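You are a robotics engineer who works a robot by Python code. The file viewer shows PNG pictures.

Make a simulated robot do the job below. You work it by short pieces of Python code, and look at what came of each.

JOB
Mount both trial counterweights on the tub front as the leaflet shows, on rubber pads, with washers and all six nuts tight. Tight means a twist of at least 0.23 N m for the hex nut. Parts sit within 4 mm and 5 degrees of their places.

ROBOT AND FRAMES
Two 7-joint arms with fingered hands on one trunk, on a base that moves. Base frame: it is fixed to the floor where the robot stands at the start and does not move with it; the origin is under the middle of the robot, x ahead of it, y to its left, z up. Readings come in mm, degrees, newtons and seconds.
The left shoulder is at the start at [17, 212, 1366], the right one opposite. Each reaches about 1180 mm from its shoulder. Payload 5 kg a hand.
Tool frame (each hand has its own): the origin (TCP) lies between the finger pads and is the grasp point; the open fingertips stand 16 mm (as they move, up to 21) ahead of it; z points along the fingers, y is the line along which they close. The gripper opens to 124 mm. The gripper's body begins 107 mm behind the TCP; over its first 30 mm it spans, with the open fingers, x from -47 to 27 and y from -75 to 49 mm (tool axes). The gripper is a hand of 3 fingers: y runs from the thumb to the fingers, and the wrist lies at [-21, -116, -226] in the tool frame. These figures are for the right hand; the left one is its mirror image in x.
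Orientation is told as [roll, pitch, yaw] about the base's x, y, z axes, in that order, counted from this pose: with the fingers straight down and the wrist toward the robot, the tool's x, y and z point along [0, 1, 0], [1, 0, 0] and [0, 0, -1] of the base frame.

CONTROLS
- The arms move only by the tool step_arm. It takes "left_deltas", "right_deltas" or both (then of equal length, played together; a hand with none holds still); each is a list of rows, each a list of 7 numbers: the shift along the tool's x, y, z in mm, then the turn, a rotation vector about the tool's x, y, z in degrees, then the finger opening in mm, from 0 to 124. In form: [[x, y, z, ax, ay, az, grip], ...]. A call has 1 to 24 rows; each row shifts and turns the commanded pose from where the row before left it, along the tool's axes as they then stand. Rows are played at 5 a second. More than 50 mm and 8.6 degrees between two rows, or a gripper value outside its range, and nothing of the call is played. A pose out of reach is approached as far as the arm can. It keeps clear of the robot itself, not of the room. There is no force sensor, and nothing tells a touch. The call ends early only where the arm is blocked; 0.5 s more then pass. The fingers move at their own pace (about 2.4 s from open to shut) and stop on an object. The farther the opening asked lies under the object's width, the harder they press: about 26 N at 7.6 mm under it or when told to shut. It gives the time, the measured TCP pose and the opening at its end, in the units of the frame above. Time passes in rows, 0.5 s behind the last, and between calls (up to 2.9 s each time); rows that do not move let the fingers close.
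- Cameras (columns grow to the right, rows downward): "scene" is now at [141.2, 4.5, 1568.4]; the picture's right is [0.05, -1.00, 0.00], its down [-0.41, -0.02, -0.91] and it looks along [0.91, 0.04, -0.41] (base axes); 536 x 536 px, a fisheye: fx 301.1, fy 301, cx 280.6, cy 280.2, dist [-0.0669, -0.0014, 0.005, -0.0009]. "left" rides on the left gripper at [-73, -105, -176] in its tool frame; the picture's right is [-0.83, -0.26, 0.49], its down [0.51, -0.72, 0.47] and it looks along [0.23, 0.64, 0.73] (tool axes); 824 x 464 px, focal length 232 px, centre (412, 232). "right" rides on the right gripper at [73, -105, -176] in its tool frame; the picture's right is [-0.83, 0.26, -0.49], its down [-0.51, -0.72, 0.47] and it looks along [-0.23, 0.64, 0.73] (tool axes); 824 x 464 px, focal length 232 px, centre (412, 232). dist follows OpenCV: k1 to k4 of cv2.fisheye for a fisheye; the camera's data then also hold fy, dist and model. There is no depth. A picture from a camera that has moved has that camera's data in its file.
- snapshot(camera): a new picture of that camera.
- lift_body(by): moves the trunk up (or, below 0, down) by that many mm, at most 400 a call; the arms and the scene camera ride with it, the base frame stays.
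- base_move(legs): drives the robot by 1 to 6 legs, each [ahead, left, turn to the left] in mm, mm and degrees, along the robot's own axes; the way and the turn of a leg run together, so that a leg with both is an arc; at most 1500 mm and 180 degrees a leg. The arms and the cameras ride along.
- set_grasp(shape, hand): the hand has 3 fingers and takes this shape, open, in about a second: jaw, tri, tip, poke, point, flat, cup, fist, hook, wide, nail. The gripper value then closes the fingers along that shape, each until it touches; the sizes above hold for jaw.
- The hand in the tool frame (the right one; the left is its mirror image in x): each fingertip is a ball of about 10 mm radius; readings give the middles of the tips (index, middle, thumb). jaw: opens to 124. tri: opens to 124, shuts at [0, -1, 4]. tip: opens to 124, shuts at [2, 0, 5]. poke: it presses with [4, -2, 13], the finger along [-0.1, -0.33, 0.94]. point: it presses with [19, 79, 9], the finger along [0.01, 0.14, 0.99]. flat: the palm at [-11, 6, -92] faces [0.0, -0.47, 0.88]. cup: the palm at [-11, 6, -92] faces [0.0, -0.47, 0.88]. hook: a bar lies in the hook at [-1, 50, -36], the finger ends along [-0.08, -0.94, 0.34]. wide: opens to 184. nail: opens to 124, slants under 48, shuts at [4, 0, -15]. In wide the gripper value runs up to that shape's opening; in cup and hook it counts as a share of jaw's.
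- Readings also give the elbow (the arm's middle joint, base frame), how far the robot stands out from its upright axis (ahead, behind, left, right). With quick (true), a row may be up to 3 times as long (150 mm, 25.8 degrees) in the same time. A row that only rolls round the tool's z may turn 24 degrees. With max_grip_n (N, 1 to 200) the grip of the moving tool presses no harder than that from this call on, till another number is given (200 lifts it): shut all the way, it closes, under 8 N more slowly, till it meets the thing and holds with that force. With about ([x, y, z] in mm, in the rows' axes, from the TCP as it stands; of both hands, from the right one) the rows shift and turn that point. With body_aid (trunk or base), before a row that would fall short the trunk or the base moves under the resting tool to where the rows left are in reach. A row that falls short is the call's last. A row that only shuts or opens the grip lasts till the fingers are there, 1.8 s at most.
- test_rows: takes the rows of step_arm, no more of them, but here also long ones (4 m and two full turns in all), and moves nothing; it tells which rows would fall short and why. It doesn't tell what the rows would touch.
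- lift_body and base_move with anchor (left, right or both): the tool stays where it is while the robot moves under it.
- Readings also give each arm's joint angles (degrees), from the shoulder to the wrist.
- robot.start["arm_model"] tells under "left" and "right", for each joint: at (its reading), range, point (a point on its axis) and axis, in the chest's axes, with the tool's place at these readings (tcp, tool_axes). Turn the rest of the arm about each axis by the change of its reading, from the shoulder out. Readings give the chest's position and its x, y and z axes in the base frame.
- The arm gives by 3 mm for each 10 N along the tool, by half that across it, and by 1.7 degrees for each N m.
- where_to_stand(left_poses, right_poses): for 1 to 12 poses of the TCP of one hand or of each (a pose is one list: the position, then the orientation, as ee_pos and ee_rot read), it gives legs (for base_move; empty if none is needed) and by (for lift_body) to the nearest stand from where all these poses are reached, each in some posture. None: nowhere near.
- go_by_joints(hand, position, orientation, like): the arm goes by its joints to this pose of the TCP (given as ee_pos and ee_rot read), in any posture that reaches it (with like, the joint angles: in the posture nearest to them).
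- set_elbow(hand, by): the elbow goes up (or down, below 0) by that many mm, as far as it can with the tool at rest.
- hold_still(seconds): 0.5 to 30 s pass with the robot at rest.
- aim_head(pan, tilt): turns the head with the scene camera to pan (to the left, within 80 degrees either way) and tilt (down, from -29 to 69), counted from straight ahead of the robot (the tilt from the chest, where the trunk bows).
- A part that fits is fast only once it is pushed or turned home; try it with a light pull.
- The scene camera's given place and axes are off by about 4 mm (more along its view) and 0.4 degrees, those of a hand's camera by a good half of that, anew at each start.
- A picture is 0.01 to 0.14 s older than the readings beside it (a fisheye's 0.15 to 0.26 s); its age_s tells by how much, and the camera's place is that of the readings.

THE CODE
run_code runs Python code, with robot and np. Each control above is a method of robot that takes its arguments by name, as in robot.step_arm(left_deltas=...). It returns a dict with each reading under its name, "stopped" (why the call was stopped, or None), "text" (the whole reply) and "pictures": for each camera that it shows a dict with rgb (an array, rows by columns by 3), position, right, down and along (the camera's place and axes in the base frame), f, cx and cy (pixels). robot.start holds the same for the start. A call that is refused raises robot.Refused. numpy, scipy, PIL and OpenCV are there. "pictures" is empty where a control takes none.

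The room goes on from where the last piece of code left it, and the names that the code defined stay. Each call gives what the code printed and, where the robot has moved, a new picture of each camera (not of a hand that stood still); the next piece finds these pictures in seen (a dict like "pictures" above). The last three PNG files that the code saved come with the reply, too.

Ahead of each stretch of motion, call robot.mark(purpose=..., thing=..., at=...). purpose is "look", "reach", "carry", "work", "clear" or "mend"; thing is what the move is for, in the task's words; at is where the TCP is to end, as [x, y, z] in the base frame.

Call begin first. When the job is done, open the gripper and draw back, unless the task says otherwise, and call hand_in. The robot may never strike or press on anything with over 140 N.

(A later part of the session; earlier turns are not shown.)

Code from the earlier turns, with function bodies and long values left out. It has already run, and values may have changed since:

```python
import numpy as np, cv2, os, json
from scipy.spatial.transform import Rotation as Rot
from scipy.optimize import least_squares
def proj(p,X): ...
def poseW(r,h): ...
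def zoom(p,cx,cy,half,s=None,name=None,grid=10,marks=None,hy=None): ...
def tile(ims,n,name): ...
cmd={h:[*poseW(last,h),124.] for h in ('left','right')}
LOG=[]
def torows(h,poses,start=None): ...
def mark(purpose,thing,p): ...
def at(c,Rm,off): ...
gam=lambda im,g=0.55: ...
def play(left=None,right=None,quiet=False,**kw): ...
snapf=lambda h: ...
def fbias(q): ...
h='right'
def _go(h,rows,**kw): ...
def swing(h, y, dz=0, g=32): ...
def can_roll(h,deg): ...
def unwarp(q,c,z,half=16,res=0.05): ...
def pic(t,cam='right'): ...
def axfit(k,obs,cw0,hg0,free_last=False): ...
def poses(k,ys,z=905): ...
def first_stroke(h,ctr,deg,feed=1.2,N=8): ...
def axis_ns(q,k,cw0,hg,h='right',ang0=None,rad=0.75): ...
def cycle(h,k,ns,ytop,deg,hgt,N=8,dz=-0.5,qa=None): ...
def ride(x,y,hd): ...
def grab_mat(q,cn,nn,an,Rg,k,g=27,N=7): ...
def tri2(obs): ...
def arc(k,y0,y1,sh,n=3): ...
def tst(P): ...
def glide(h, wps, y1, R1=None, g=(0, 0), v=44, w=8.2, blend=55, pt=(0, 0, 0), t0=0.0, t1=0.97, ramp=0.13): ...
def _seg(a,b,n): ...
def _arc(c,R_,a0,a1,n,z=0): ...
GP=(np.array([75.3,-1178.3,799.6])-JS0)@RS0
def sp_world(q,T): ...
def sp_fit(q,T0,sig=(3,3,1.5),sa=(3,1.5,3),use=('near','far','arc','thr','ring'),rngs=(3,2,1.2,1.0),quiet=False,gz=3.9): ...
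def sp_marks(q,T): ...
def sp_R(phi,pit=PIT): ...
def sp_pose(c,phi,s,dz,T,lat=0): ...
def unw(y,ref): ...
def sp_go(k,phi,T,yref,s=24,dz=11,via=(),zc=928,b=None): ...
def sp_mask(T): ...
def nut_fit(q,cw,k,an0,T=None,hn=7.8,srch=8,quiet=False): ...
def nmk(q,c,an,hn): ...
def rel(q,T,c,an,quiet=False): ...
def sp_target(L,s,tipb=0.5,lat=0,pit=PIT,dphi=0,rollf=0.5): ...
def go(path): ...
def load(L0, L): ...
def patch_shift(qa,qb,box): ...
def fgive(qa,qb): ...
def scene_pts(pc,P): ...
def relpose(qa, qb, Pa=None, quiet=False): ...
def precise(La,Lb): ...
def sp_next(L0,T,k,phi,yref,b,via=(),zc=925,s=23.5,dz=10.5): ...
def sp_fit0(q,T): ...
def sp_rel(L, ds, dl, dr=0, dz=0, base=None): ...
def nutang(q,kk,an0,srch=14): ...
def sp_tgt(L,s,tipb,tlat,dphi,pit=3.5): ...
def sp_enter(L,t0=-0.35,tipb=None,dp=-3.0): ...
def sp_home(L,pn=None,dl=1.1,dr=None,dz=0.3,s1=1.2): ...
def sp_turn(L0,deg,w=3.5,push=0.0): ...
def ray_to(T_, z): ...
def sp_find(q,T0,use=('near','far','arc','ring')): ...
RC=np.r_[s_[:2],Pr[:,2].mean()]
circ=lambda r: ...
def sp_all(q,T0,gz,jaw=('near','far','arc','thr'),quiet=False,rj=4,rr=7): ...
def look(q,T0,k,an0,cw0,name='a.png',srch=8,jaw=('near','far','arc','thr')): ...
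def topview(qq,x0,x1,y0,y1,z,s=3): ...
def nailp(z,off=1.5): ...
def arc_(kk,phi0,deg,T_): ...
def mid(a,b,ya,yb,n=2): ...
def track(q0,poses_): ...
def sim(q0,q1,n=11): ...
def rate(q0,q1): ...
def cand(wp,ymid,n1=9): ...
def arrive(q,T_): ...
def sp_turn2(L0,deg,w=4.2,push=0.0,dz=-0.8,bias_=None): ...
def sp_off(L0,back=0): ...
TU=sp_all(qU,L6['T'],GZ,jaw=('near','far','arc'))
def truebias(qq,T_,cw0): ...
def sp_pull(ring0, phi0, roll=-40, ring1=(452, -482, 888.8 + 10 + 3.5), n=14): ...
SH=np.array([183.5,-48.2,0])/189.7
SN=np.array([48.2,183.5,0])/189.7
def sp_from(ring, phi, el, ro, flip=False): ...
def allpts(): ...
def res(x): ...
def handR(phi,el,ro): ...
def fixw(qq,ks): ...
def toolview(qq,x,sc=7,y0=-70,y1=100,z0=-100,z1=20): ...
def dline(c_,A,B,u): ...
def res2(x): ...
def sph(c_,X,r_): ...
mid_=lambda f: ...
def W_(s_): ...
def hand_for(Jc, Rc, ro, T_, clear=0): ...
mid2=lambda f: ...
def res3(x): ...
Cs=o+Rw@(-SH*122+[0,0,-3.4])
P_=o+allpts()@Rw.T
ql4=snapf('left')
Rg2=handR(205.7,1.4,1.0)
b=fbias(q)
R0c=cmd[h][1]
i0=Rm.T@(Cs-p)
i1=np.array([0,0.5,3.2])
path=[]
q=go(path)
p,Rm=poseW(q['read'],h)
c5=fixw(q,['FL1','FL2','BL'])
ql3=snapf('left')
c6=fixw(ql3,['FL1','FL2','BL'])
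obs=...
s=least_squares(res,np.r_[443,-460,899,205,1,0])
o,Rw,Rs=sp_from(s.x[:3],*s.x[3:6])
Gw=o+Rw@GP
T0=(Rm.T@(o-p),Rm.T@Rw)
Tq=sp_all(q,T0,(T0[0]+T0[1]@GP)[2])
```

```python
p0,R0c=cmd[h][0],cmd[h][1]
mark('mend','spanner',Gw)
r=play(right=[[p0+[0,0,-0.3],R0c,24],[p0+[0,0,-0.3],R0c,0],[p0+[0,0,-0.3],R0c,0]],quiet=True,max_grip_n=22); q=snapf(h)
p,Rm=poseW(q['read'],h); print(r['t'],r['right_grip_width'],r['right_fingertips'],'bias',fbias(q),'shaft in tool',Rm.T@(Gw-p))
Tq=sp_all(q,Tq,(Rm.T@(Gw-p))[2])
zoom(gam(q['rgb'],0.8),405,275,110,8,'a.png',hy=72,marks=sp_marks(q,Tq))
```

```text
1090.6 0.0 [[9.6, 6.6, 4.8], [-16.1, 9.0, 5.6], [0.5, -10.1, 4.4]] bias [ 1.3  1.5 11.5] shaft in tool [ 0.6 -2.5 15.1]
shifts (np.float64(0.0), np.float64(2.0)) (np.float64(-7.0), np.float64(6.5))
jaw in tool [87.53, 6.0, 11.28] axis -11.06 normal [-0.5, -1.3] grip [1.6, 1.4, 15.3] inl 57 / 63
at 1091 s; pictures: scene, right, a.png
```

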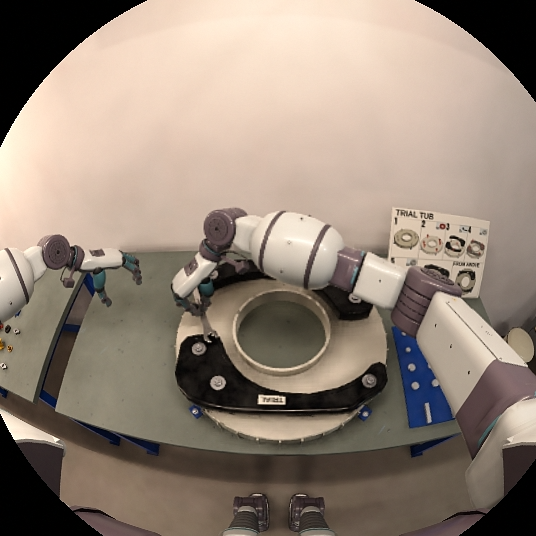

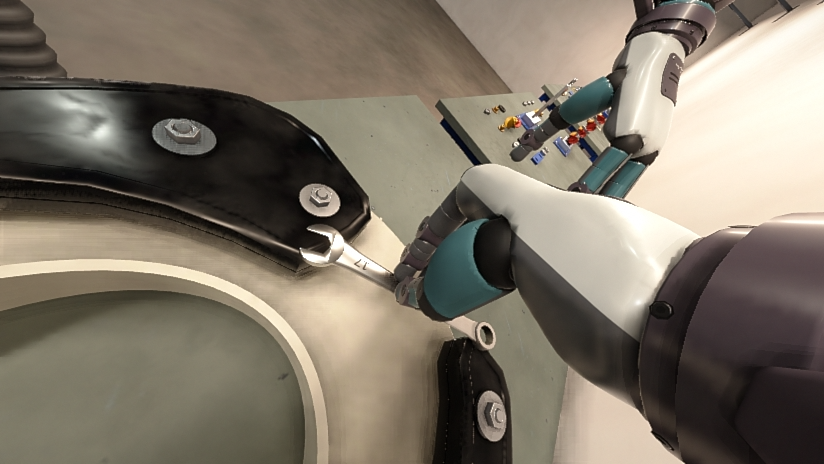

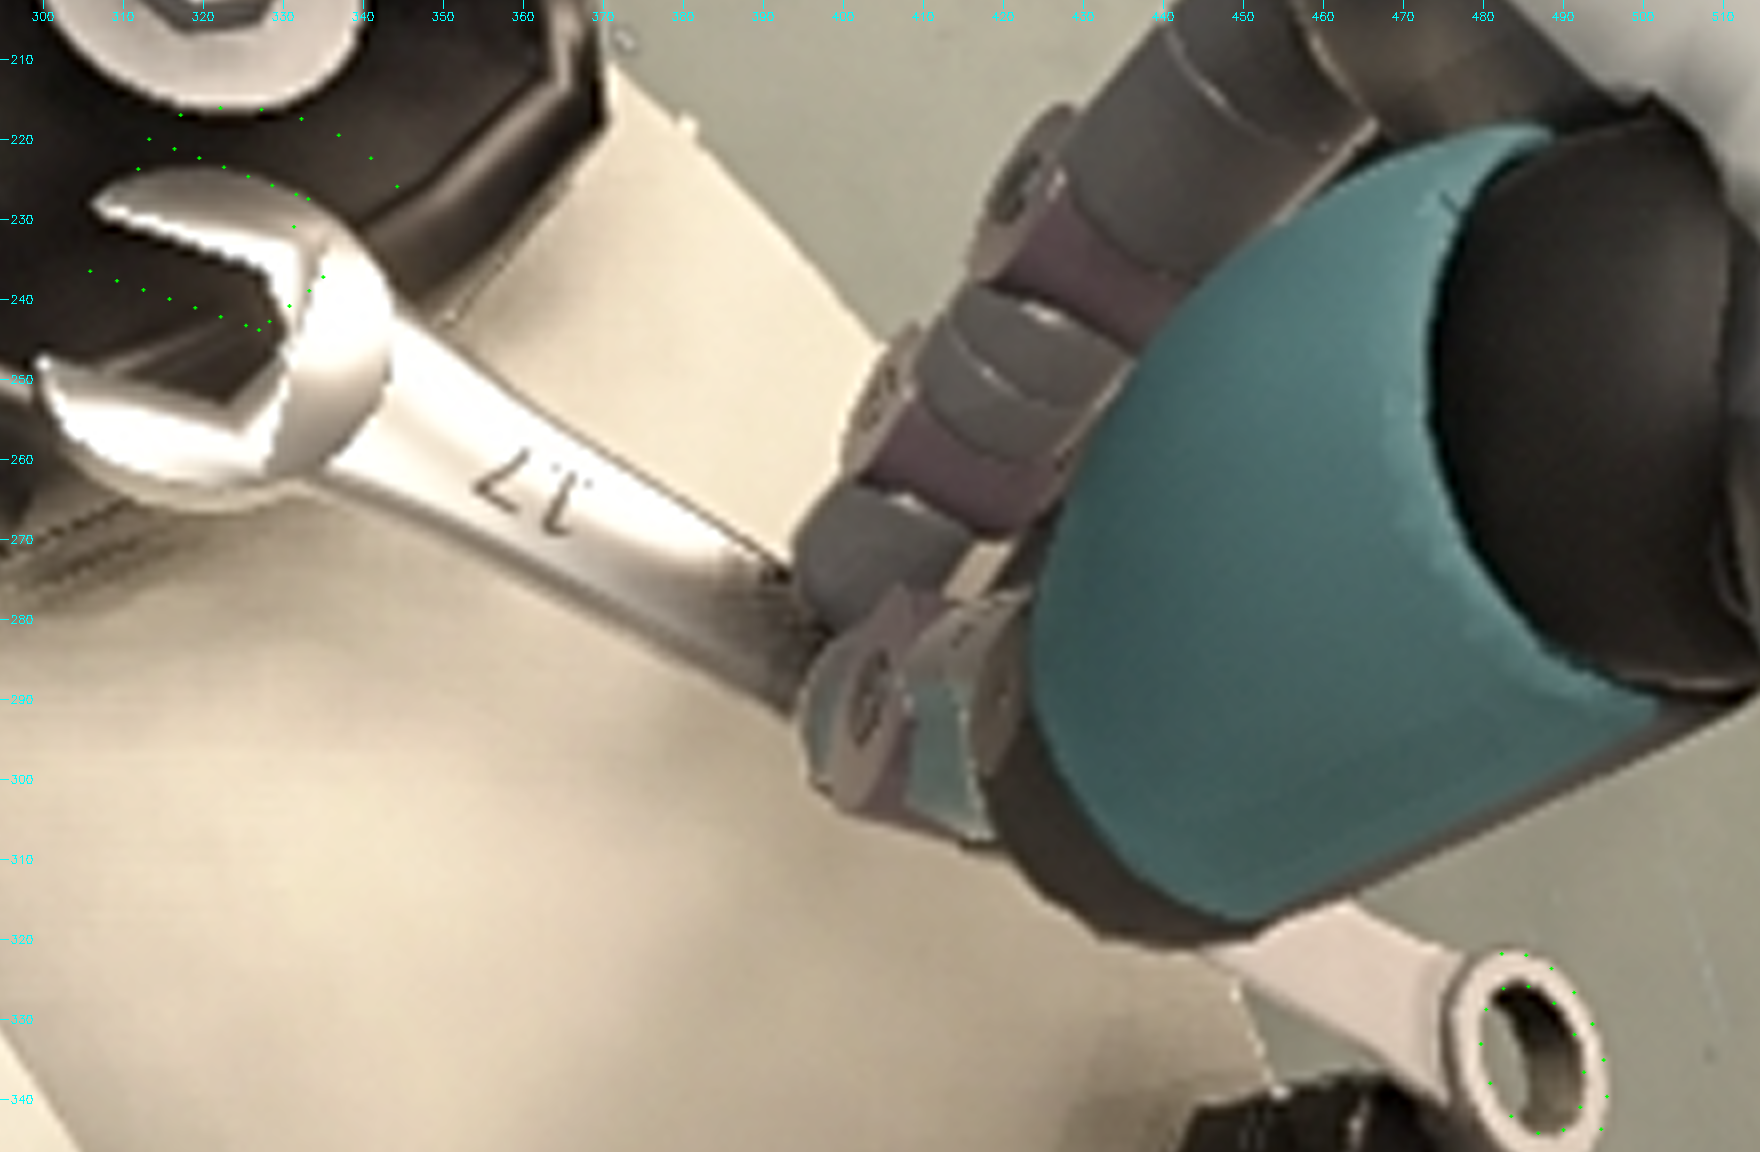

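```python
prev=None
for i,r in enumerate(LOG):
    if 'right_ee_pos' in r and r.get('t',0)>880 and r['t']<1056:
        p_,Rm_=poseW(r,'right'); f=np.array(r['right_fingertips'])
        key=f.tolist()
        print(r['t'],p_.round(1),r['right_shape'],r['right_grip_width'],key if key!=prev else ''); prev=key
```

```text
882.4 [ 484.4 -508.   890.2] nail 32.3 [[4.5, 25.7, -14.3], [-12.7, -4.2, -57.2], [2.2, -27.1, -16.9]]
888.7 [ 483.2 -512.4  891.9] nail 10.6 [[5.7, 13.1, -14.4], [-13.3, -3.3, -71.8], [3.6, -18.0, -17.4]]
894.4 [ 485.3 -505.8  886.8] nail 32.6 [[4.6, 25.9, -14.5], [-13.9, -4.4, -57.5], [2.7, -27.9, -16.3]]
901.2 [ 483.7 -511.4  891.7] nail 9.5 [[5.7, 13.0, -13.8], [-12.8, -2.7, -70.3], [1.9, -17.9, -16.0]]
907.1 [ 485.9 -506.7  891.3] nail 31.3 [[4.8, 26.6, -14.7], [-13.1, -3.7, -56.3], [2.7, -27.5, -16.1]]
913.0 [ 485.3 -515.4  890.1] nail 9.9 [[6.4, 13.7, -13.6], [-12.1, -3.1, -71.2], [0.7, -18.2, -15.9]]
914.5 [ 485.  -512.   886.9] nail 31.1 [[4.6, 25.7, -13.9], [-12.3, -3.8, -57.3], [1.9, -26.1, -16.5]]
917.0 [ 328.1 -561.3  958.3] nail 49.7 [[2.4, 34.7, -13.1], [-12.1, -4.4, -57.0], [3.0, -36.4, -15.1]]
917.9 [ 328.2 -561.3  958.4] jaw 113.9 [[7.7, 71.4, 3.9], [-14.2, 64.0, 5.2], [1.2, -70.6, 3.4]]
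921.3 [ 366.  -849.2  959.4] jaw 121.9 [[8.4, 71.2, 4.3], [-16.1, 72.5, 4.9], [0.5, -71.5, 2.3]]
924.8 [  242.8 -1066.4   946.8] jaw 60.9 [[8.8, 40.2, 4.5], [-15.0, 39.7, 4.8], [0.4, -40.8, 4.0]]
928.1 [   74.4 -1176.1   828. ] jaw 44.0 [[8.3, 31.4, 5.4], [-16.2, 31.3, 4.8], [-0.2, -32.8, 2.9]]
929.3 [   75.1 -1178.8   803.4] jaw 35.3 [[7.7, 26.0, 3.8], [-14.9, 27.0, 5.7], [-0.1, -26.0, 2.7]]
930.9 [   74.9 -1178.9   803.3] jaw 11.7 [[10.4, 12.5, 5.7], [-15.1, 15.4, 4.7], [-0.4, -17.8, 3.6]]
932.4 [   74.4 -1176.1   844.8] jaw 11.5 [[10.2, 13.8, 4.6], [-15.5, 14.4, 4.4], [-0.4, -17.8, 3.6]]
935.4 [ 191.  -828.7  906.9] jaw 11.6 [[7.3, 13.8, 5.9], [-15.5, 14.4, 4.4], [-0.1, -16.7, 3.1]]
936.3 [ 186.2 -828.4  905. ] jaw 11.6 
937.6 [ 184.8 -837.5  904.6] jaw 11.6 
938.7 [ 182.2 -848.8  903.1] jaw 11.6 [[7.3, 13.8, 5.9], [-15.5, 14.4, 4.4], [-0.3, -18.0, 2.6]]
939.7 [ 195.7 -854.2  907.3] jaw 11.5 
941.3 [ 220.4 -874.9  904.8] jaw 11.6 
942.5 [ 228.8 -855.7  913.1] jaw 11.6 
945.6 [ 360.2 -827.5  910.9] jaw 11.4 [[6.6, 13.7, 4.6], [-14.3, 14.4, 4.8], [-0.3, -18.0, 2.6]]
946.5 [ 355.1 -830.3  905.3] jaw 11.4 
947.6 [ 361.5 -832.6  904.8] jaw 11.3 [[6.6, 13.7, 4.6], [-14.9, 14.1, 5.3], [-0.1, -17.9, 3.7]]
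948.5 [ 359.1 -831.9  905.2] jaw 11.3 [[6.6, 13.7, 4.6], [-14.3, 14.0, 5.0], [-0.1, -17.6, 2.3]]
949.7 [ 360.5 -832.   904.8] jaw 11.2 [[7.9, 14.2, 4.9], [-15.5, 14.1, 5.3], [-0.2, -17.6, 2.7]]
950.8 [ 360.4 -832.   905.8] jaw 11.1 [[8.5, 14.3, 4.9], [-15.6, 13.8, 4.2], [0.2, -18.0, 3.4]]
952.1 [ 362.4 -835.4  904. ] jaw 11.1 [[8.5, 14.3, 4.9], [-15.8, 14.5, 4.3], [0.2, -18.0, 3.4]]
953.4 [ 367.4 -846.1  903.4] jaw 11.1 
955.5 [ 406.7 -838.   906. ] jaw 11.2 [[8.5, 14.3, 4.9], [-15.8, 14.5, 4.3], [0.4, -16.9, 3.9]]
957.2 [ 396.1 -817.4  912.4] jaw 10.7 [[9.2, 13.1, 5.5], [-14.7, 13.9, 3.7], [1.3, -17.5, 4.2]]
958.7 [ 454.3 -765.1  911.2] jaw 10.7 
959.8 [ 457.  -763.8  904.9] jaw 10.7 
961.0 [ 459.8 -770.7  903.6] jaw 10.7 [[9.2, 13.1, 5.5], [-14.7, 13.9, 3.7], [1.0, -18.0, 2.9]]
962.1 [ 463.1 -780.9  905.3] jaw 10.7 
965.5 [ 549.2 -796.2  904.7] jaw 9.9 [[8.8, 12.5, 4.9], [-16.6, 14.3, 4.1], [-0.1, -15.3, 3.5]]
966.8 [ 563.3 -811.4  907.2] jaw 9.9 
967.7 [ 560.8 -808.1  905.3] jaw 9.6 
968.8 [ 571.6 -792.1  914.6] jaw 7.2 [[8.7, 7.1, 3.3], [-16.3, 6.5, 0.6], [1.0, -5.8, 0.0]]
975.2 [ 500.5 -615.3  912.7] jaw 0.0 [[10.7, 4.8, 5.6], [-14.6, 3.3, 3.0], [-0.6, -5.6, 3.0]]
977.1 [ 621.8 -815.3  937.4] jaw 0.0 
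978.0 [ 622.  -815.5  937.2] nail 115.6 [[0.9, 66.5, 4.9], [-13.1, -3.8, -56.4], [0.2, -65.1, 4.0]]
981.0 [ 663.5 -834.8  837.6] nail 20.2 [[5.0, 20.1, -14.4], [-12.4, -3.3, -57.0], [3.1, -21.0, -17.2]]
982.4 [ 661.8 -835.3  780.5] nail 20.4 [[5.5, 19.7, -15.4], [-12.4, -3.3, -57.0], [3.1, -21.0, -17.2]]
983.2 [ 663.7 -834.4  775.5] nail 19.9 [[5.5, 19.7, -15.4], [-12.4, -3.3, -57.0], [2.7, -19.7, -15.7]]
983.9 [ 663.8 -835.   775.6] nail 12.6 [[5.1, 15.1, -13.9], [-12.4, -3.3, -57.0], [2.9, -18.2, -16.5]]
984.3 [ 663.6 -833.9  775.6] nail 11.6 [[4.8, 16.0, -14.9], [-13.2, -4.0, -61.6], [3.3, -16.7, -16.5]]
985.5 [ 661.8 -834.2  799.2] nail 10.3 [[5.1, 14.8, -13.4], [-13.5, -4.3, -63.7], [2.6, -15.7, -16.8]]
987.5 [ 649.2 -836.3  907. ] nail 10.0 [[5.2, 13.8, -14.3], [-13.5, -4.3, -63.7], [3.6, -16.6, -15.8]]
992.5 [   79.3 -1172.    808.7] nail 6.0 [[5.9, 11.8, -14.2], [-12.8, -2.7, -70.8], [3.1, -17.7, -15.4]]
994.5 [   75.2 -1173.2   793.9] nail 6.4 [[7.3, 12.6, -15.4], [-12.8, -2.7, -70.8], [3.1, -16.1, -15.4]]
996.6 [   75.2 -1176.2   832.6] nail 38.8 [[4.1, 29.8, -13.8], [-13.2, -3.9, -56.9], [1.9, -31.1, -16.2]]
997.5 [   75.5 -1176.3   833.1] jaw 118.2 [[7.8, 70.2, 3.9], [-14.2, 66.9, 5.0], [0.9, -72.2, 2.2]]
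1002.3 [   75.4 -1176.4   832.2] jaw 40.1 [[7.8, 28.7, 4.5], [-16.2, 29.1, 4.1], [0.1, -29.9, 3.1]]
1003.8 [   74.3 -1176.6   803.5] jaw 29.8 [[8.2, 22.9, 5.9], [-14.8, 24.5, 3.7], [-0.2, -24.4, 2.5]]
1004.5 [   74.1 -1178.7   801.2] jaw 22.3 [[8.8, 19.2, 3.8], [-15.9, 21.1, 4.3], [0.2, -19.1, 2.8]]
1005.2 [   74.6 -1175.7   802.1] jaw 12.3 [[8.9, 17.0, 5.1], [-15.4, 16.7, 5.2], [-0.4, -17.9, 3.9]]
1006.4 [   72.9 -1176.9   829. ] jaw 13.8 [[9.0, 15.5, 4.4], [-14.7, 16.9, 5.0], [0.7, -15.4, 3.1]]
1008.1 [   83.9 -1160.1   994.8] jaw 13.8 [[9.0, 15.5, 4.4], [-15.0, 16.0, 5.2], [0.7, -15.4, 3.1]]
1013.1 [   99.1 -1155.3   949.7] jaw 13.0 [[8.1, 15.6, 4.7], [-15.0, 16.0, 5.2], [0.7, -15.4, 3.1]]
1017.6 [ 584.1 -559.5  920. ] jaw 13.4 [[8.2, 15.4, 4.0], [-15.0, 16.0, 5.2], [0.2, -16.5, 3.6]]
1018.6 [ 579.8 -560.8  910.7] jaw 13.4 [[7.1, 16.3, 3.8], [-15.0, 16.0, 5.2], [0.2, -16.5, 3.6]]
1020.0 [ 575.9 -553.7  909.6] jaw 13.4 [[8.2, 14.7, 4.1], [-15.0, 16.0, 5.2], [0.2, -16.5, 3.6]]
1021.3 [ 564.5 -552.5  912.1] jaw 14.6 [[8.2, 14.7, 4.1], [-14.3, 14.8, 3.9], [-0.1, -16.6, 2.3]]
1025.7 [ 463.9 -593.   911.2] jaw 13.6 [[8.2, 14.7, 4.1], [-15.8, 16.0, 4.3], [0.1, -16.0, 2.2]]
1026.6 [ 468.5 -592.2  911. ] jaw 13.5 [[8.2, 14.7, 4.1], [-15.8, 16.0, 4.3], [0.7, -15.7, 3.1]]
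1027.8 [ 468.3 -613.4  915.9] jaw 13.5 
1032.7 [ 339.7 -480.3  916.8] jaw 13.2 [[8.2, 14.7, 4.1], [-15.5, 16.2, 4.9], [0.5, -16.6, 2.8]]
1033.8 [ 334.9 -485.4  912.9] jaw 13.2 
1035.3 [ 327.1 -487.6  911. ] jaw 12.9 [[8.2, 14.7, 4.1], [-15.5, 16.2, 4.9], [-0.5, -16.4, 2.9]]
1036.6 [ 317.5 -491.7  912.8] jaw 12.9 [[8.2, 14.7, 4.1], [-15.5, 16.2, 4.9], [0.3, -16.8, 2.9]]
1041.1 [ 274.7 -591.2  910.2] jaw 12.9 [[8.2, 14.7, 4.1], [-15.5, 16.2, 4.9], [-0.4, -15.4, 2.9]]
1041.8 [ 275.6 -587.9  911. ] jaw 12.6 [[8.2, 14.7, 4.1], [-16.0, 15.2, 6.2], [1.2, -17.7, 3.2]]
1042.9 [ 291.4 -602.5  917.3] jaw 13.5 [[8.2, 14.7, 4.1], [-16.4, 15.1, 3.8], [1.2, -17.7, 3.2]]
1045.6 [ 253.2 -570.4  917.4] jaw 0.0 [[8.5, 8.8, 4.2], [-15.6, 7.1, 5.6], [-0.7, -7.3, 3.6]]
1047.2 [ 151.  -571.5  929.6] jaw 0.0 [[8.9, 7.6, 5.6], [-15.6, 4.2, 4.8], [-0.6, -4.0, 3.6]]
1048.5 [ 151.  -571.2  929.6] nail 112.1 [[0.6, 64.7, 5.7], [-11.9, -6.2, -53.7], [0.6, -66.3, 3.3]]
1051.4 [ 149.  -570.3  892.3] nail 30.9 [[3.9, 25.2, -14.1], [-12.4, -3.6, -57.3], [2.7, -26.4, -16.8]]
1054.2 [ 153.2 -575.7  887.9] nail 6.5 [[6.5, 12.6, -14.5], [-13.0, -4.1, -69.5], [-0.9, -18.5, -16.0]]
at 1091 s; pictures: none, as the robot has not moved
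```

```python
for r in LOG[-8:]: print(r['t'],r['chest position'],r['left_ee_pos'],r['right_ee_pos'],r['right_ee_rot'],r['right_joint angles'],r.get('stopped'))
print(LOG[-1]['text'][:200]); print([k_ for k_ in LOG[-1]])
c5=fixw(q,['FL1','FL2','BL']); ql3=snapf('left'); c6=fixw(ql3,['FL1','FL2','BL'])
P_=o+allpts()@Rw.T
zoom(gam(q['rgb'],0.8),400,288,110,8,'a.png',hy=72,marks=proj(c5,P_))
zoom(gam(ql3['rgb'],0.9),525,148,105,8,'b.png',hy=45,marks=proj(c6,P_))
```

```text
1076.3 [841.6, -807.7, 1373.3] [1002.0, -79.7, 967.3] [1157.2, -293.8, 861.6] [0.0, 12.2, 160.7] [68.3, 11.3, -79.7, 81.6, 79.6, -73.7, -54.3] None
1077.6 [841.7, -806.7, 1372.8] [1002.3, -79.7, 967.3] [1163.1, -295.1, 858.4] [0.0, -3.6, 160.9] [63.3, 14.4, -72.8, 78.6, 91.5, -70.4, -67.0] None
1079.3 [841.6, -806.5, 1372.6] [1002.1, -79.6, 967.6] [1157.9, -293.8, 854.6] [0.0, -4.0, 161.0] [63.0, 14.0, -72.7, 78.1, 91.6, -70.2, -67.5] None
1080.8 [842.6, -805.2, 1372.6] [1001.7, -79.1, 966.1] [1160.8, -294.8, 912.7] [-0.3, -3.7, 160.9] [66.1, 15.5, -71.6, 82.9, 92.8, -72.4, -62.6] None
1083.1 [842.5, -805.3, 1372.8] [1001.7, -79.2, 966.0] [1170.8, -229.9, 912.0] [3.5, -43.2, 145.6] [52.0, 9.8, -51.7, 63.9, 117.8, -68.5, -85.3] None
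1086.6 [842.4, -805.4, 1372.7] [1001.6, -79.2, 965.7] [1172.6, -232.0, 898.7] [4.5, -43.3, 144.1] [51.2, 9.7, -51.3, 63.0, 117.7, -68.3, -85.8] None
1088.5 [842.3, -805.7, 1372.9] [1001.7, -79.4, 965.8] [1143.6, -255.1, 896.2] [-2.0, 1.0, 156.0] [68.0, 11.2, -75.7, 79.9, 86.6, -67.6, -55.9] None
1090.6 [841.0, -808.4, 1373.0] [1001.2, -79.9, 965.4] [1141.5, -254.0, 907.3] [-1.9, 0.8, 156.5] [68.6, 11.0, -75.4, 80.0, 87.3, -68.4, -55.9] None
t: 1090.6
left_ee_pos: [1001.2, -79.9, 965.4]
left_ee_rot: [0.1, -0.4, 1.4]
left_grip_width: 89.8
left_shape: jaw
left_fingertips: [[-8.0, 53.8, 5.0], [14.6, 53.6, 5.1], [-0.4, -54.6, 3.9]]
left_joint
['stopped', 'text', 't', 'left_ee_pos', 'left_ee_rot', 'left_grip_width', 'left_shape', 'left_fingertips', 'left_joint angles', 'left_elbow', 'right_ee_pos', 'right_ee_rot', 'right_grip_width', 'right_shape', 'right_fingertips', 'right_joint angles', 'right_elbow', "right joints allow a turn about the tool's z of", 'trunk travel left (down, up)', 'robot x, y, heading', 'stands out', 'chest position', 'chest axes', 'head pan, tilt']
right FL1 [ 0.5 -0.6 -0. ]
right FL2 [ 0.1 -0.6  0. ]
right BL [ 0.8 -1.   0. ]
[ 0.3  0.9 -0.1 -0.   0.1  0.1]
left FL1 [ 3.4  3.2 -0. ]
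left FL2 [ 2.1  2.8 -0. ]
left BL [ 0.8  2.  -0. ]
[-1.   0.4  1.7 -0.1  0.2 -0.1]
at 1091 s; pictures: a.png, b.png
```

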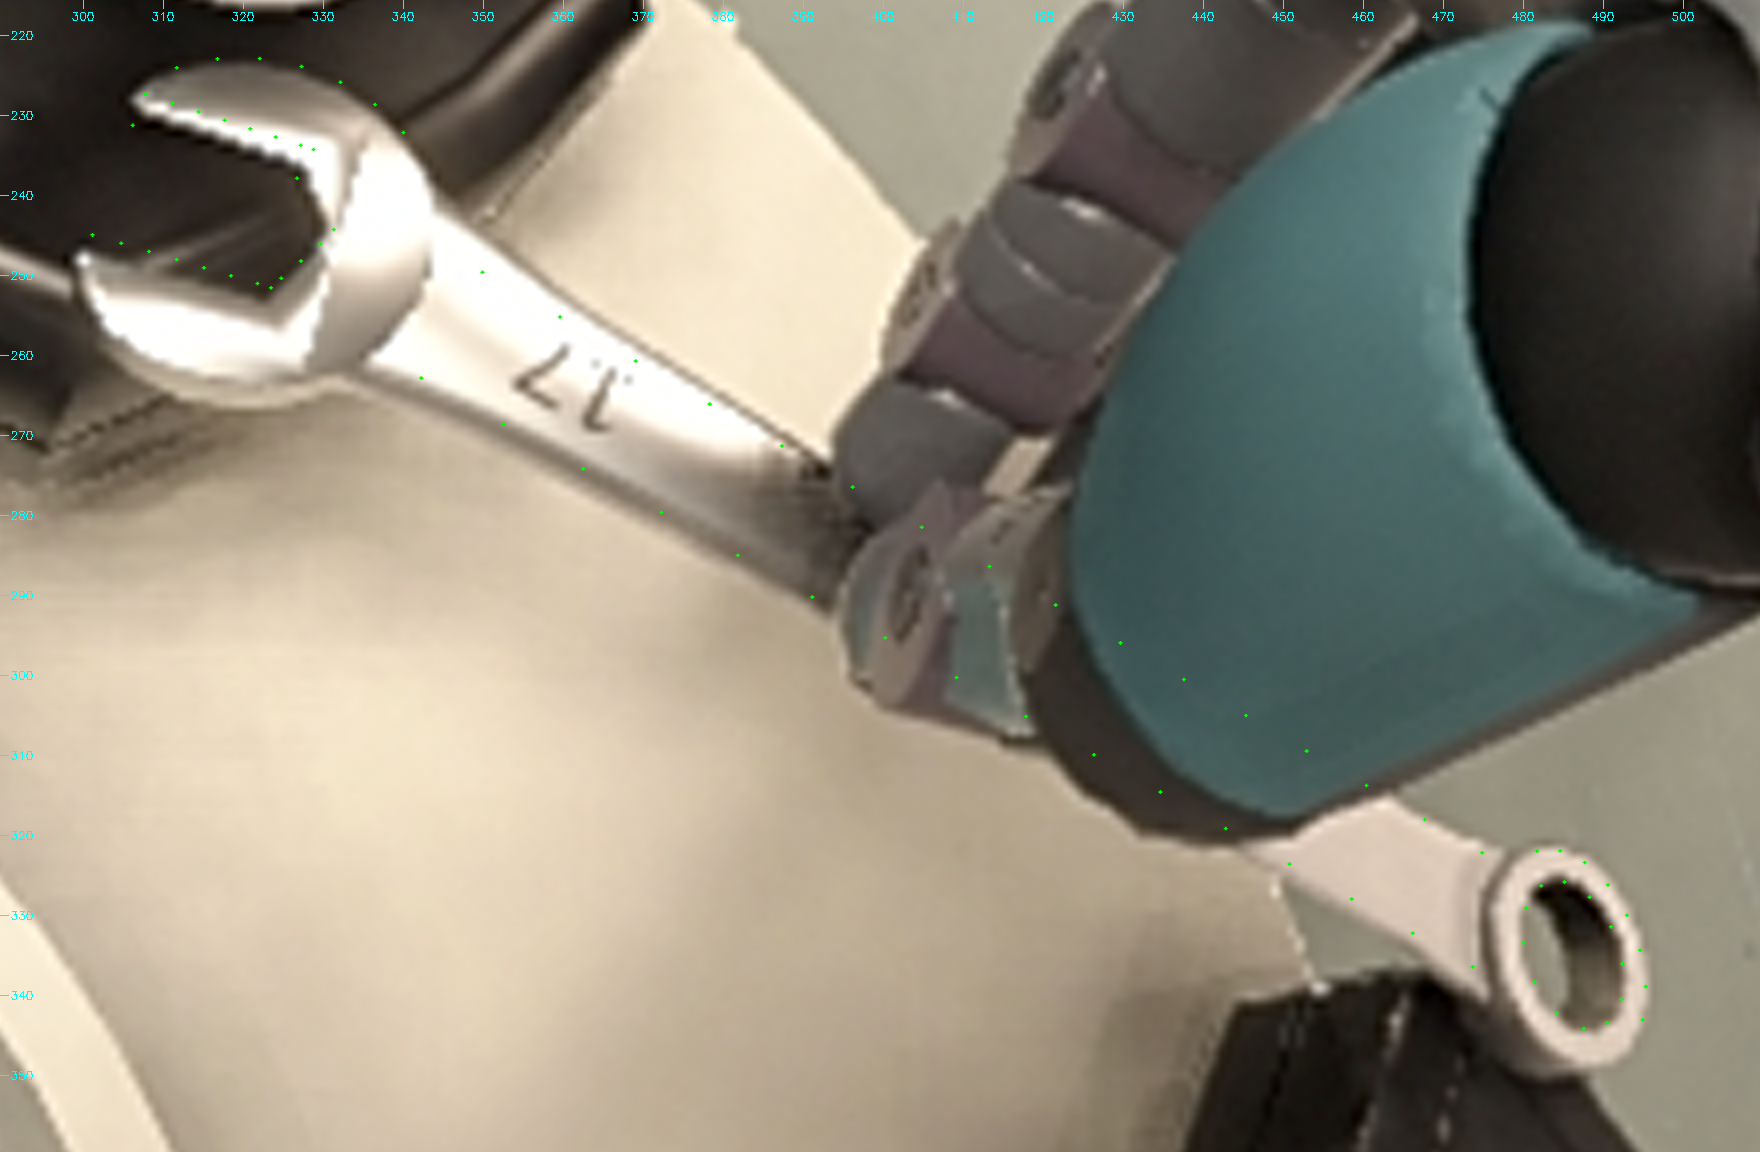

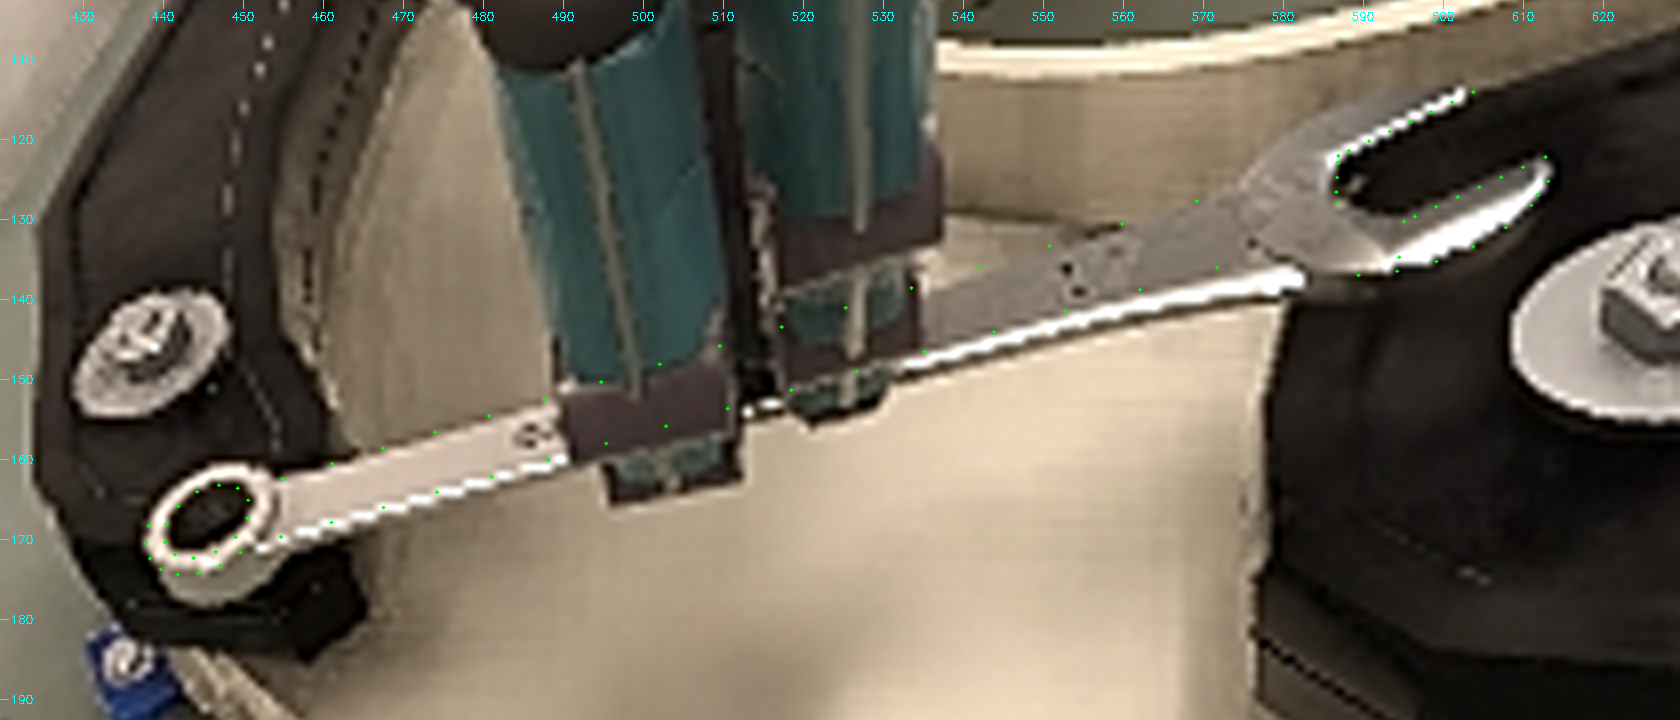

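```python
p0,R0c=cmd[h][0].copy(),cmd[h][1]
path=[[p0+[0,0,z],R0c,g] for z,g in ((8,0),(12.5,27),(12.5,27),(10,27),(2.5,27),(-2.0,27))]
mark('mend','spanner',Gw)
q=go(path); p,Rm=poseW(q['read'],h)
c5=fixw(q,['FL1','FL2','BL']); ql3=snapf('left'); c6=fixw(ql3,['FL1','FL2','BL'])
print('shaft in tool',Rm.T@(Gw-p))
zoom(gam(q['rgb'],0.8),402,275,110,8,'a.png',hy=72,marks=proj(c5,P_))
zoom(gam(ql3['rgb'],0.9),525,148,105,8,'b.png',hy=45,marks=proj(c6,P_))
```

```text
t 1092.3 yaw 115.7 g 28.5 [[8.0, 23.4, 4.2], [-15.5, 24.2, 3.9], [0.2, -25.8, 3.0]] bias [ 3.2 -1.5 11. ] dyaw -0.48
right FL1 [ 1.5  0.3 -0. ]
right FL2 [ 0.8 -0.1  0. ]
right BL [ 0.8 -0.9 -0. ]
[ 0.1  0.3  0.5 -0.   0.1  0.2]
left FL1 [ 3.5  3.3 -0. ]
left FL2 [ 2.3  2.7 -0. ]
left BL [-0.  2. -0.]
[-1.5  0.8  2.2 -0.1  0.1 -0.1]
shaft in tool [ 1.   1.3 12.5]
at 1094 s; pictures: scene, right, a.png, b.png
```

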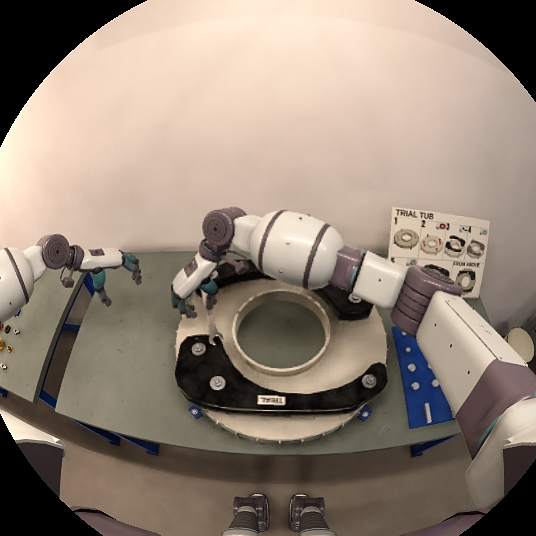

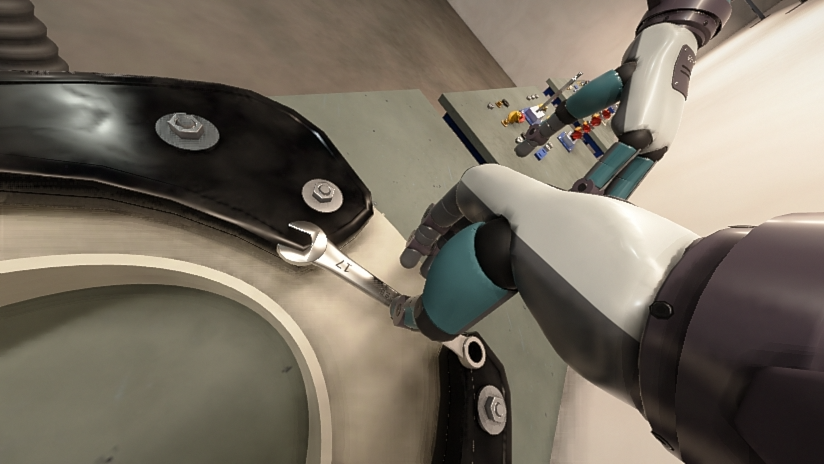

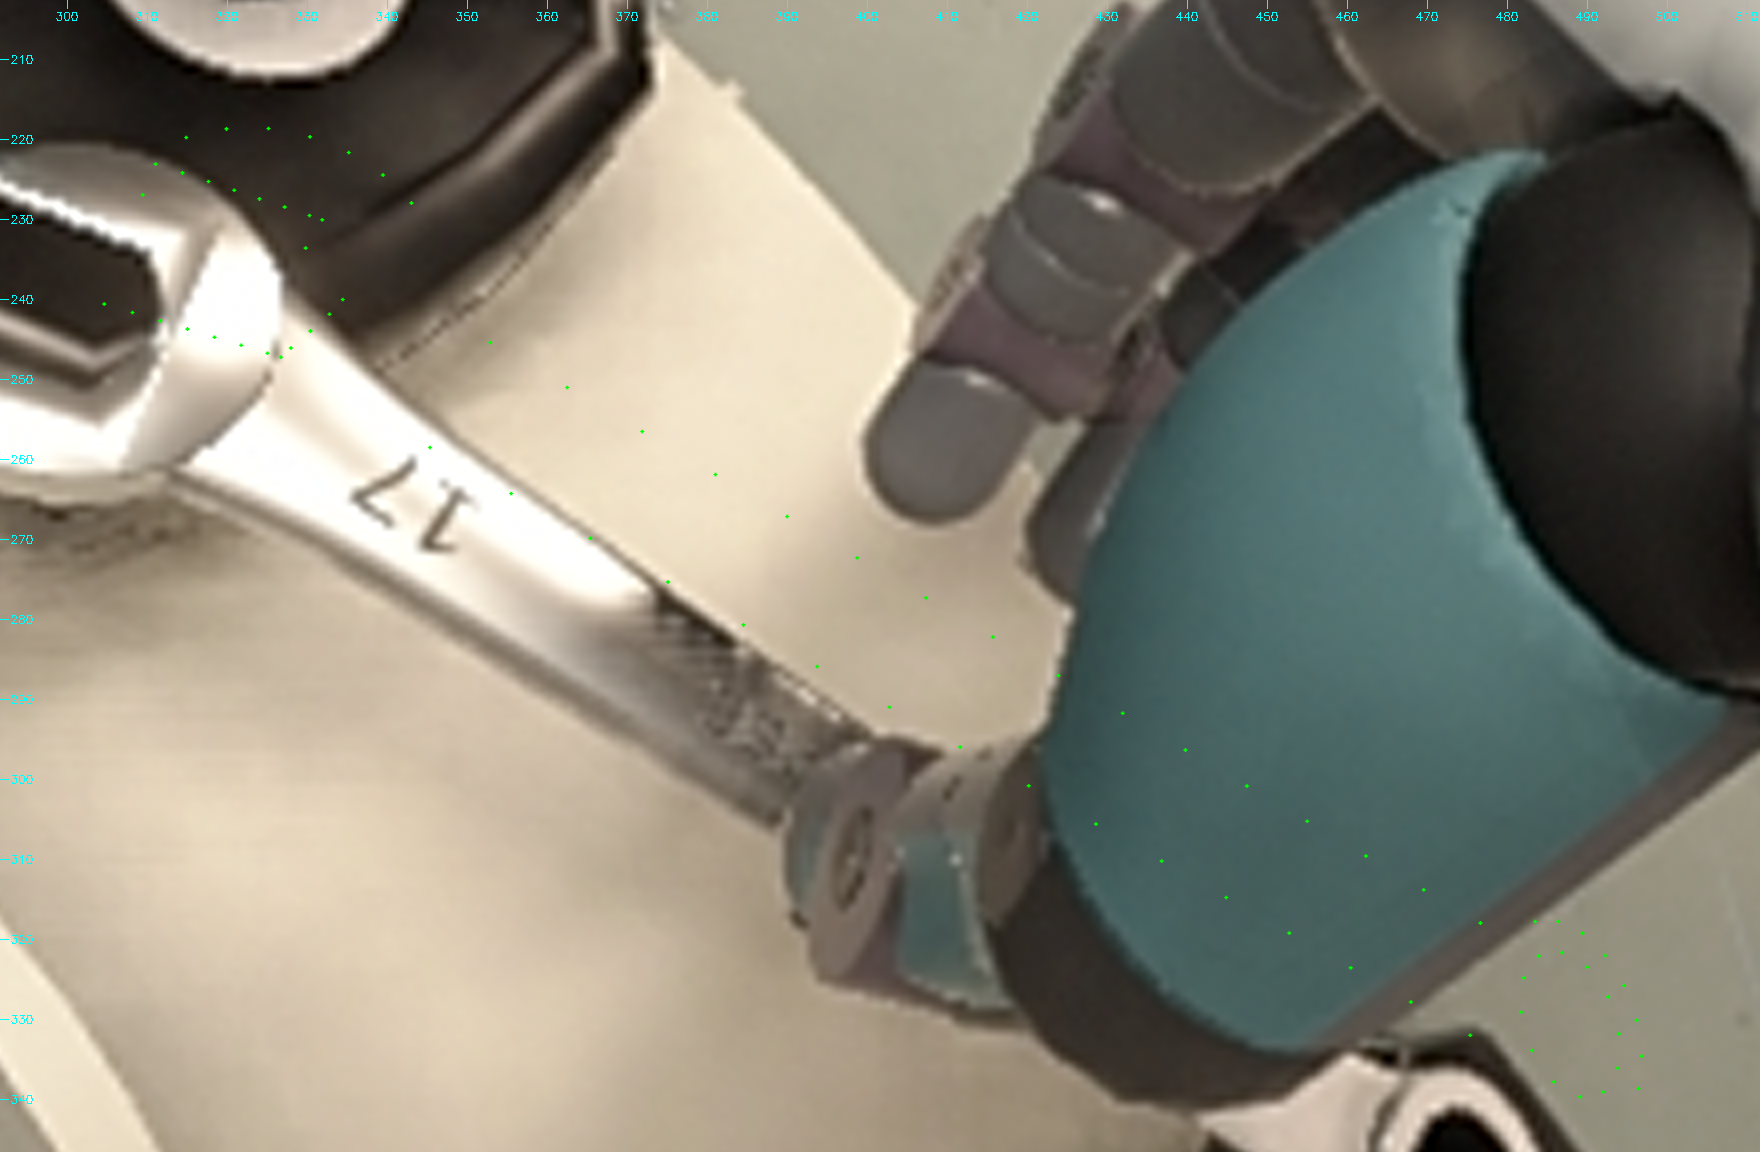

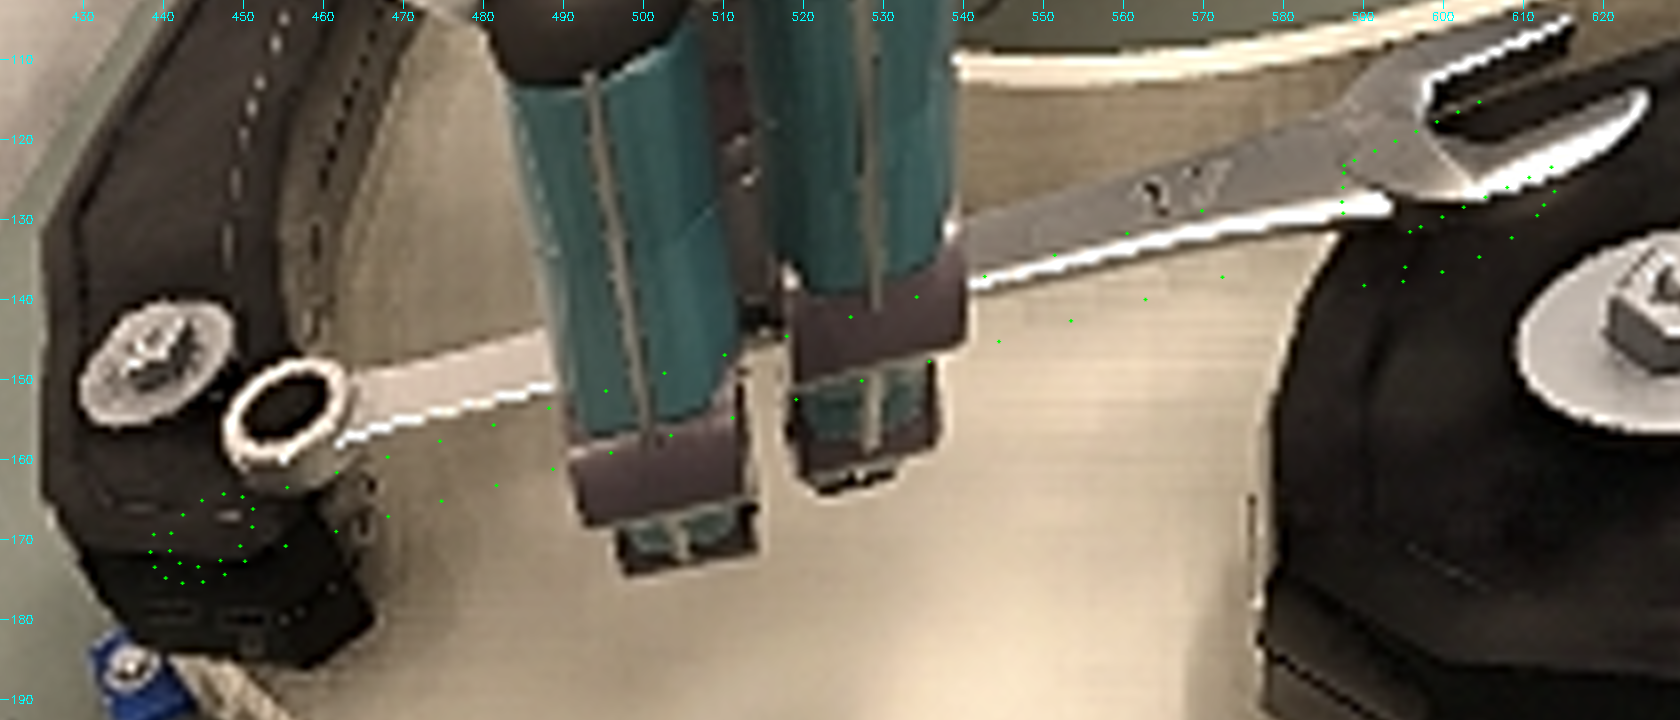

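```python
tile([zoom(gam(q['rgb'],0.9),302,243,32,14,hy=28),zoom(gam(q['rgb'],0.9),470,350,32,14,hy=28)],2,'a.png')
obs=[(c6,RC,(455.2,153.8)),(c6,[12.9,8.8,0],(616,104.3)),(c6,[12.9,-8.8,0],(625,113.5)),(c6,[-4.9,8.8,0],(598,112.5)),
 (c5,RC,(474,351)),(c5,[-4.9,-8.8,0],(310.3,232.5)),(c5,[-4.9,8.8,0],(304,251))]
s=least_squares(res,np.r_[443,-480,899,205,1,0]); print(s.x,s.fun.round(1).tolist())
o,Rw,Rs=sp_from(s.x[:3],*s.x[3:6]); Gw=o+Rw@GP; print('jaw',o,'GP',Gw,'in tool',Rm.T@(Gw-p),'ring in tool',Rm.T@(o+Rw@RC-p))
tile([topview(q,230,480,-600,-440,892,s=4)],1,'b.png')
```

```text
[ 443.1 -489.7  896.7  200.7    0.1    3.8] [-0.4, 1.1, 0.5, 0.3, -0.4, -0.2, 0.7, -0.1, 0.6, 0.4, 0.9, 0.5, -1.0, -0.4]
jaw [ 265.6 -557.   894.9] GP [ 345.9 -525.9  891.8] in tool [ 14.3 -17.2  13.3] ring in tool [-89.  -26.   12.5]
at 1094 s; pictures: a.png, b.png
```

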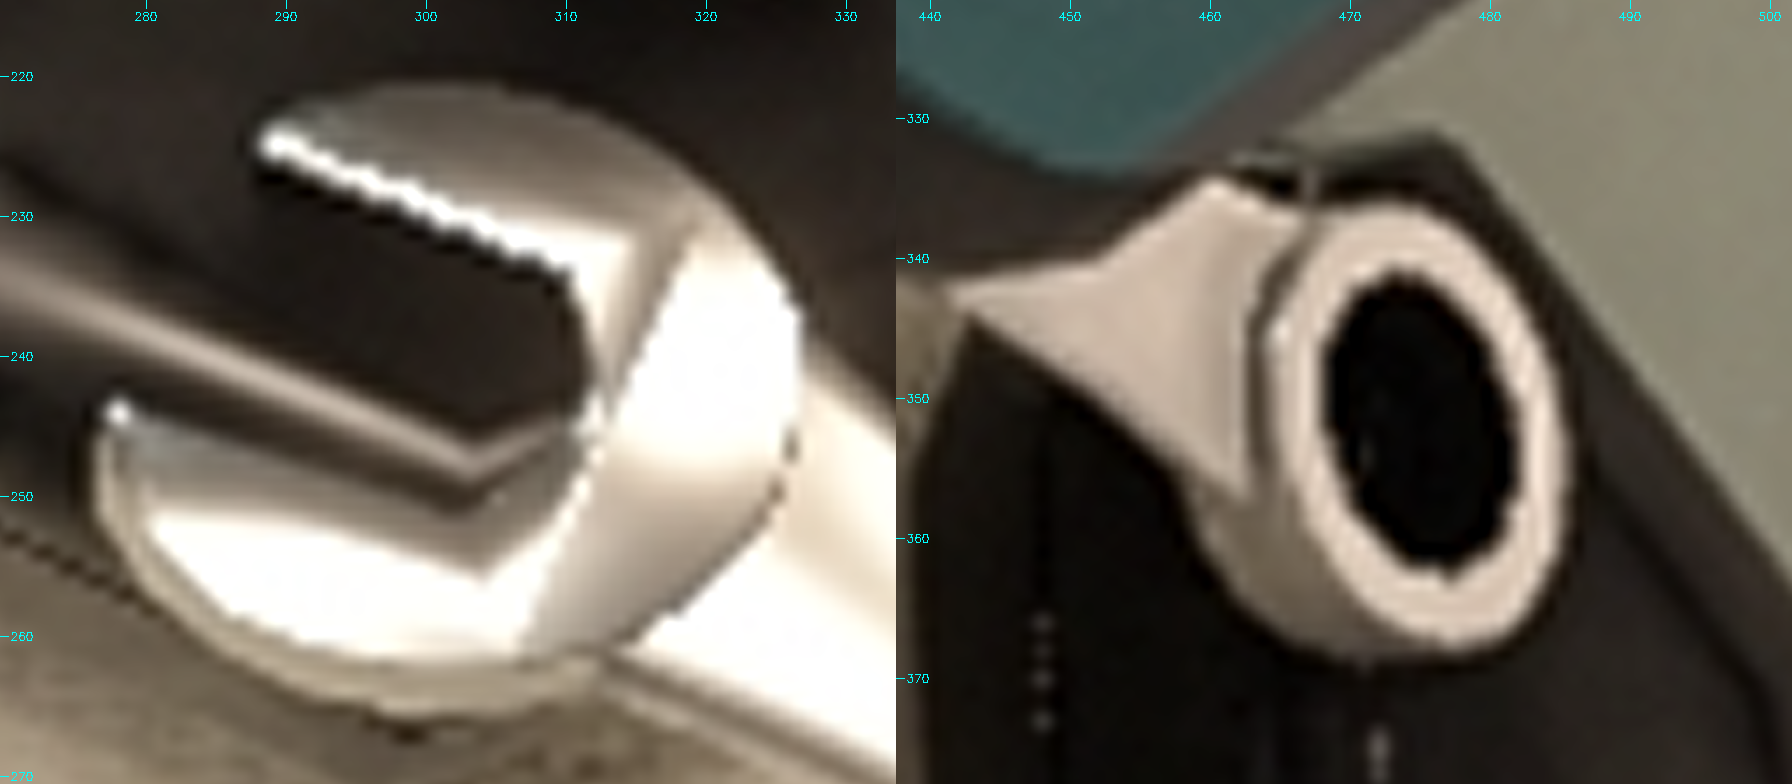

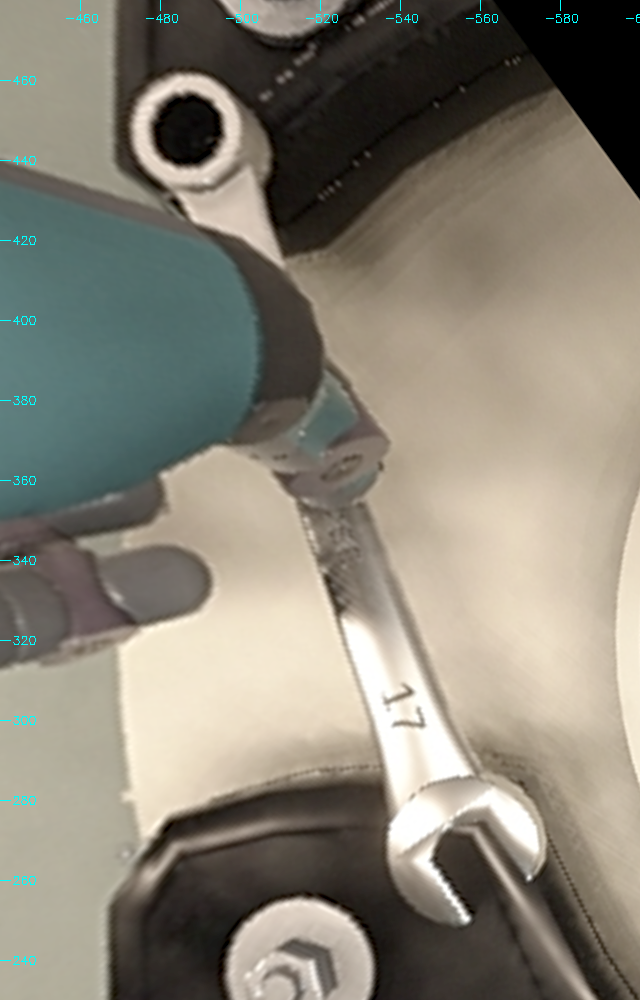

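```python
b=np.array([2.6,-0.6,-0.3]); p0,R0c=cmd[h][0].copy(),cmd[h][1]
Rg2=Rm.T@R0c; Rg2=handR(200.7,0.4,1.5)@Rg2; Gt=Gw+[0,0,0.4]
Pt=at(Gt,handR(200.7,0.4,1.5),[-1,-0.8,1.0])-b; zc=915.5
mid3=lambda f:Rot.from_matrix([R0c,Rg2]).mean([1-f,f]).as_matrix()
xy=lambda f,z:np.r_[(p0+(Pt-p0)*f)[:2],z]
path=[[xy(0,p0[2]+9),R0c,27],[xy(0,zc-2),R0c,27],[xy(0.05,zc),R0c,27],[xy(0.5,zc+1),mid3(.5),29],[xy(0.95,zc-1),mid3(.95),30],[xy(1,zc-9),Rg2,30],[xy(1,Pt[2]+3.5),Rg2,30],[Pt,Rg2,30]]
mark('mend','spanner',Gw)
q=go(path); p,Rm=poseW(q['read'],h)
c5=fixw(q,['FL1','FL2','BL']); ql3=snapf('left'); c6=fixw(ql3,['FL1','FL2','BL'])
print('shaft in tool',Rm.T@(Gw-p)); P_=o+allpts()@Rw.T
zoom(gam(q['rgb'],0.8),402,275,110,8,'a.png',hy=72,marks=proj(c5,P_))
zoom(gam(ql3['rgb'],0.9),535,138,105,8,'b.png',hy=45,marks=proj(c6,P_))
```

```text
t 1095.9 yaw 111.1 g 30.2 [[9.1, 24.5, 4.6], [-15.5, 24.2, 3.9], [0.2, -25.4, 3.7]] bias [ 3.2 -1.2  1.6] dyaw -0.12
right FL1 [ 0.3  0.4 -0. ]
right FL2 [-0.   0.2  0. ]
right BL [ 0.7 -0.3  0. ]
[ 0.5  0.2 -0.  -0.1  0.1  0.2]
left FL1 [ 2.9  2.6 -0. ]
left FL2 [ 1.9  2.3 -0. ]
left BL [ 0.4  1.8 -0. ]
[-1.1  0.3  1.6 -0.1  0.1 -0.1]
shaft in tool [-0.7 -0.1  3.3]
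at 1096 s; pictures: scene, right, a.png, b.png
```

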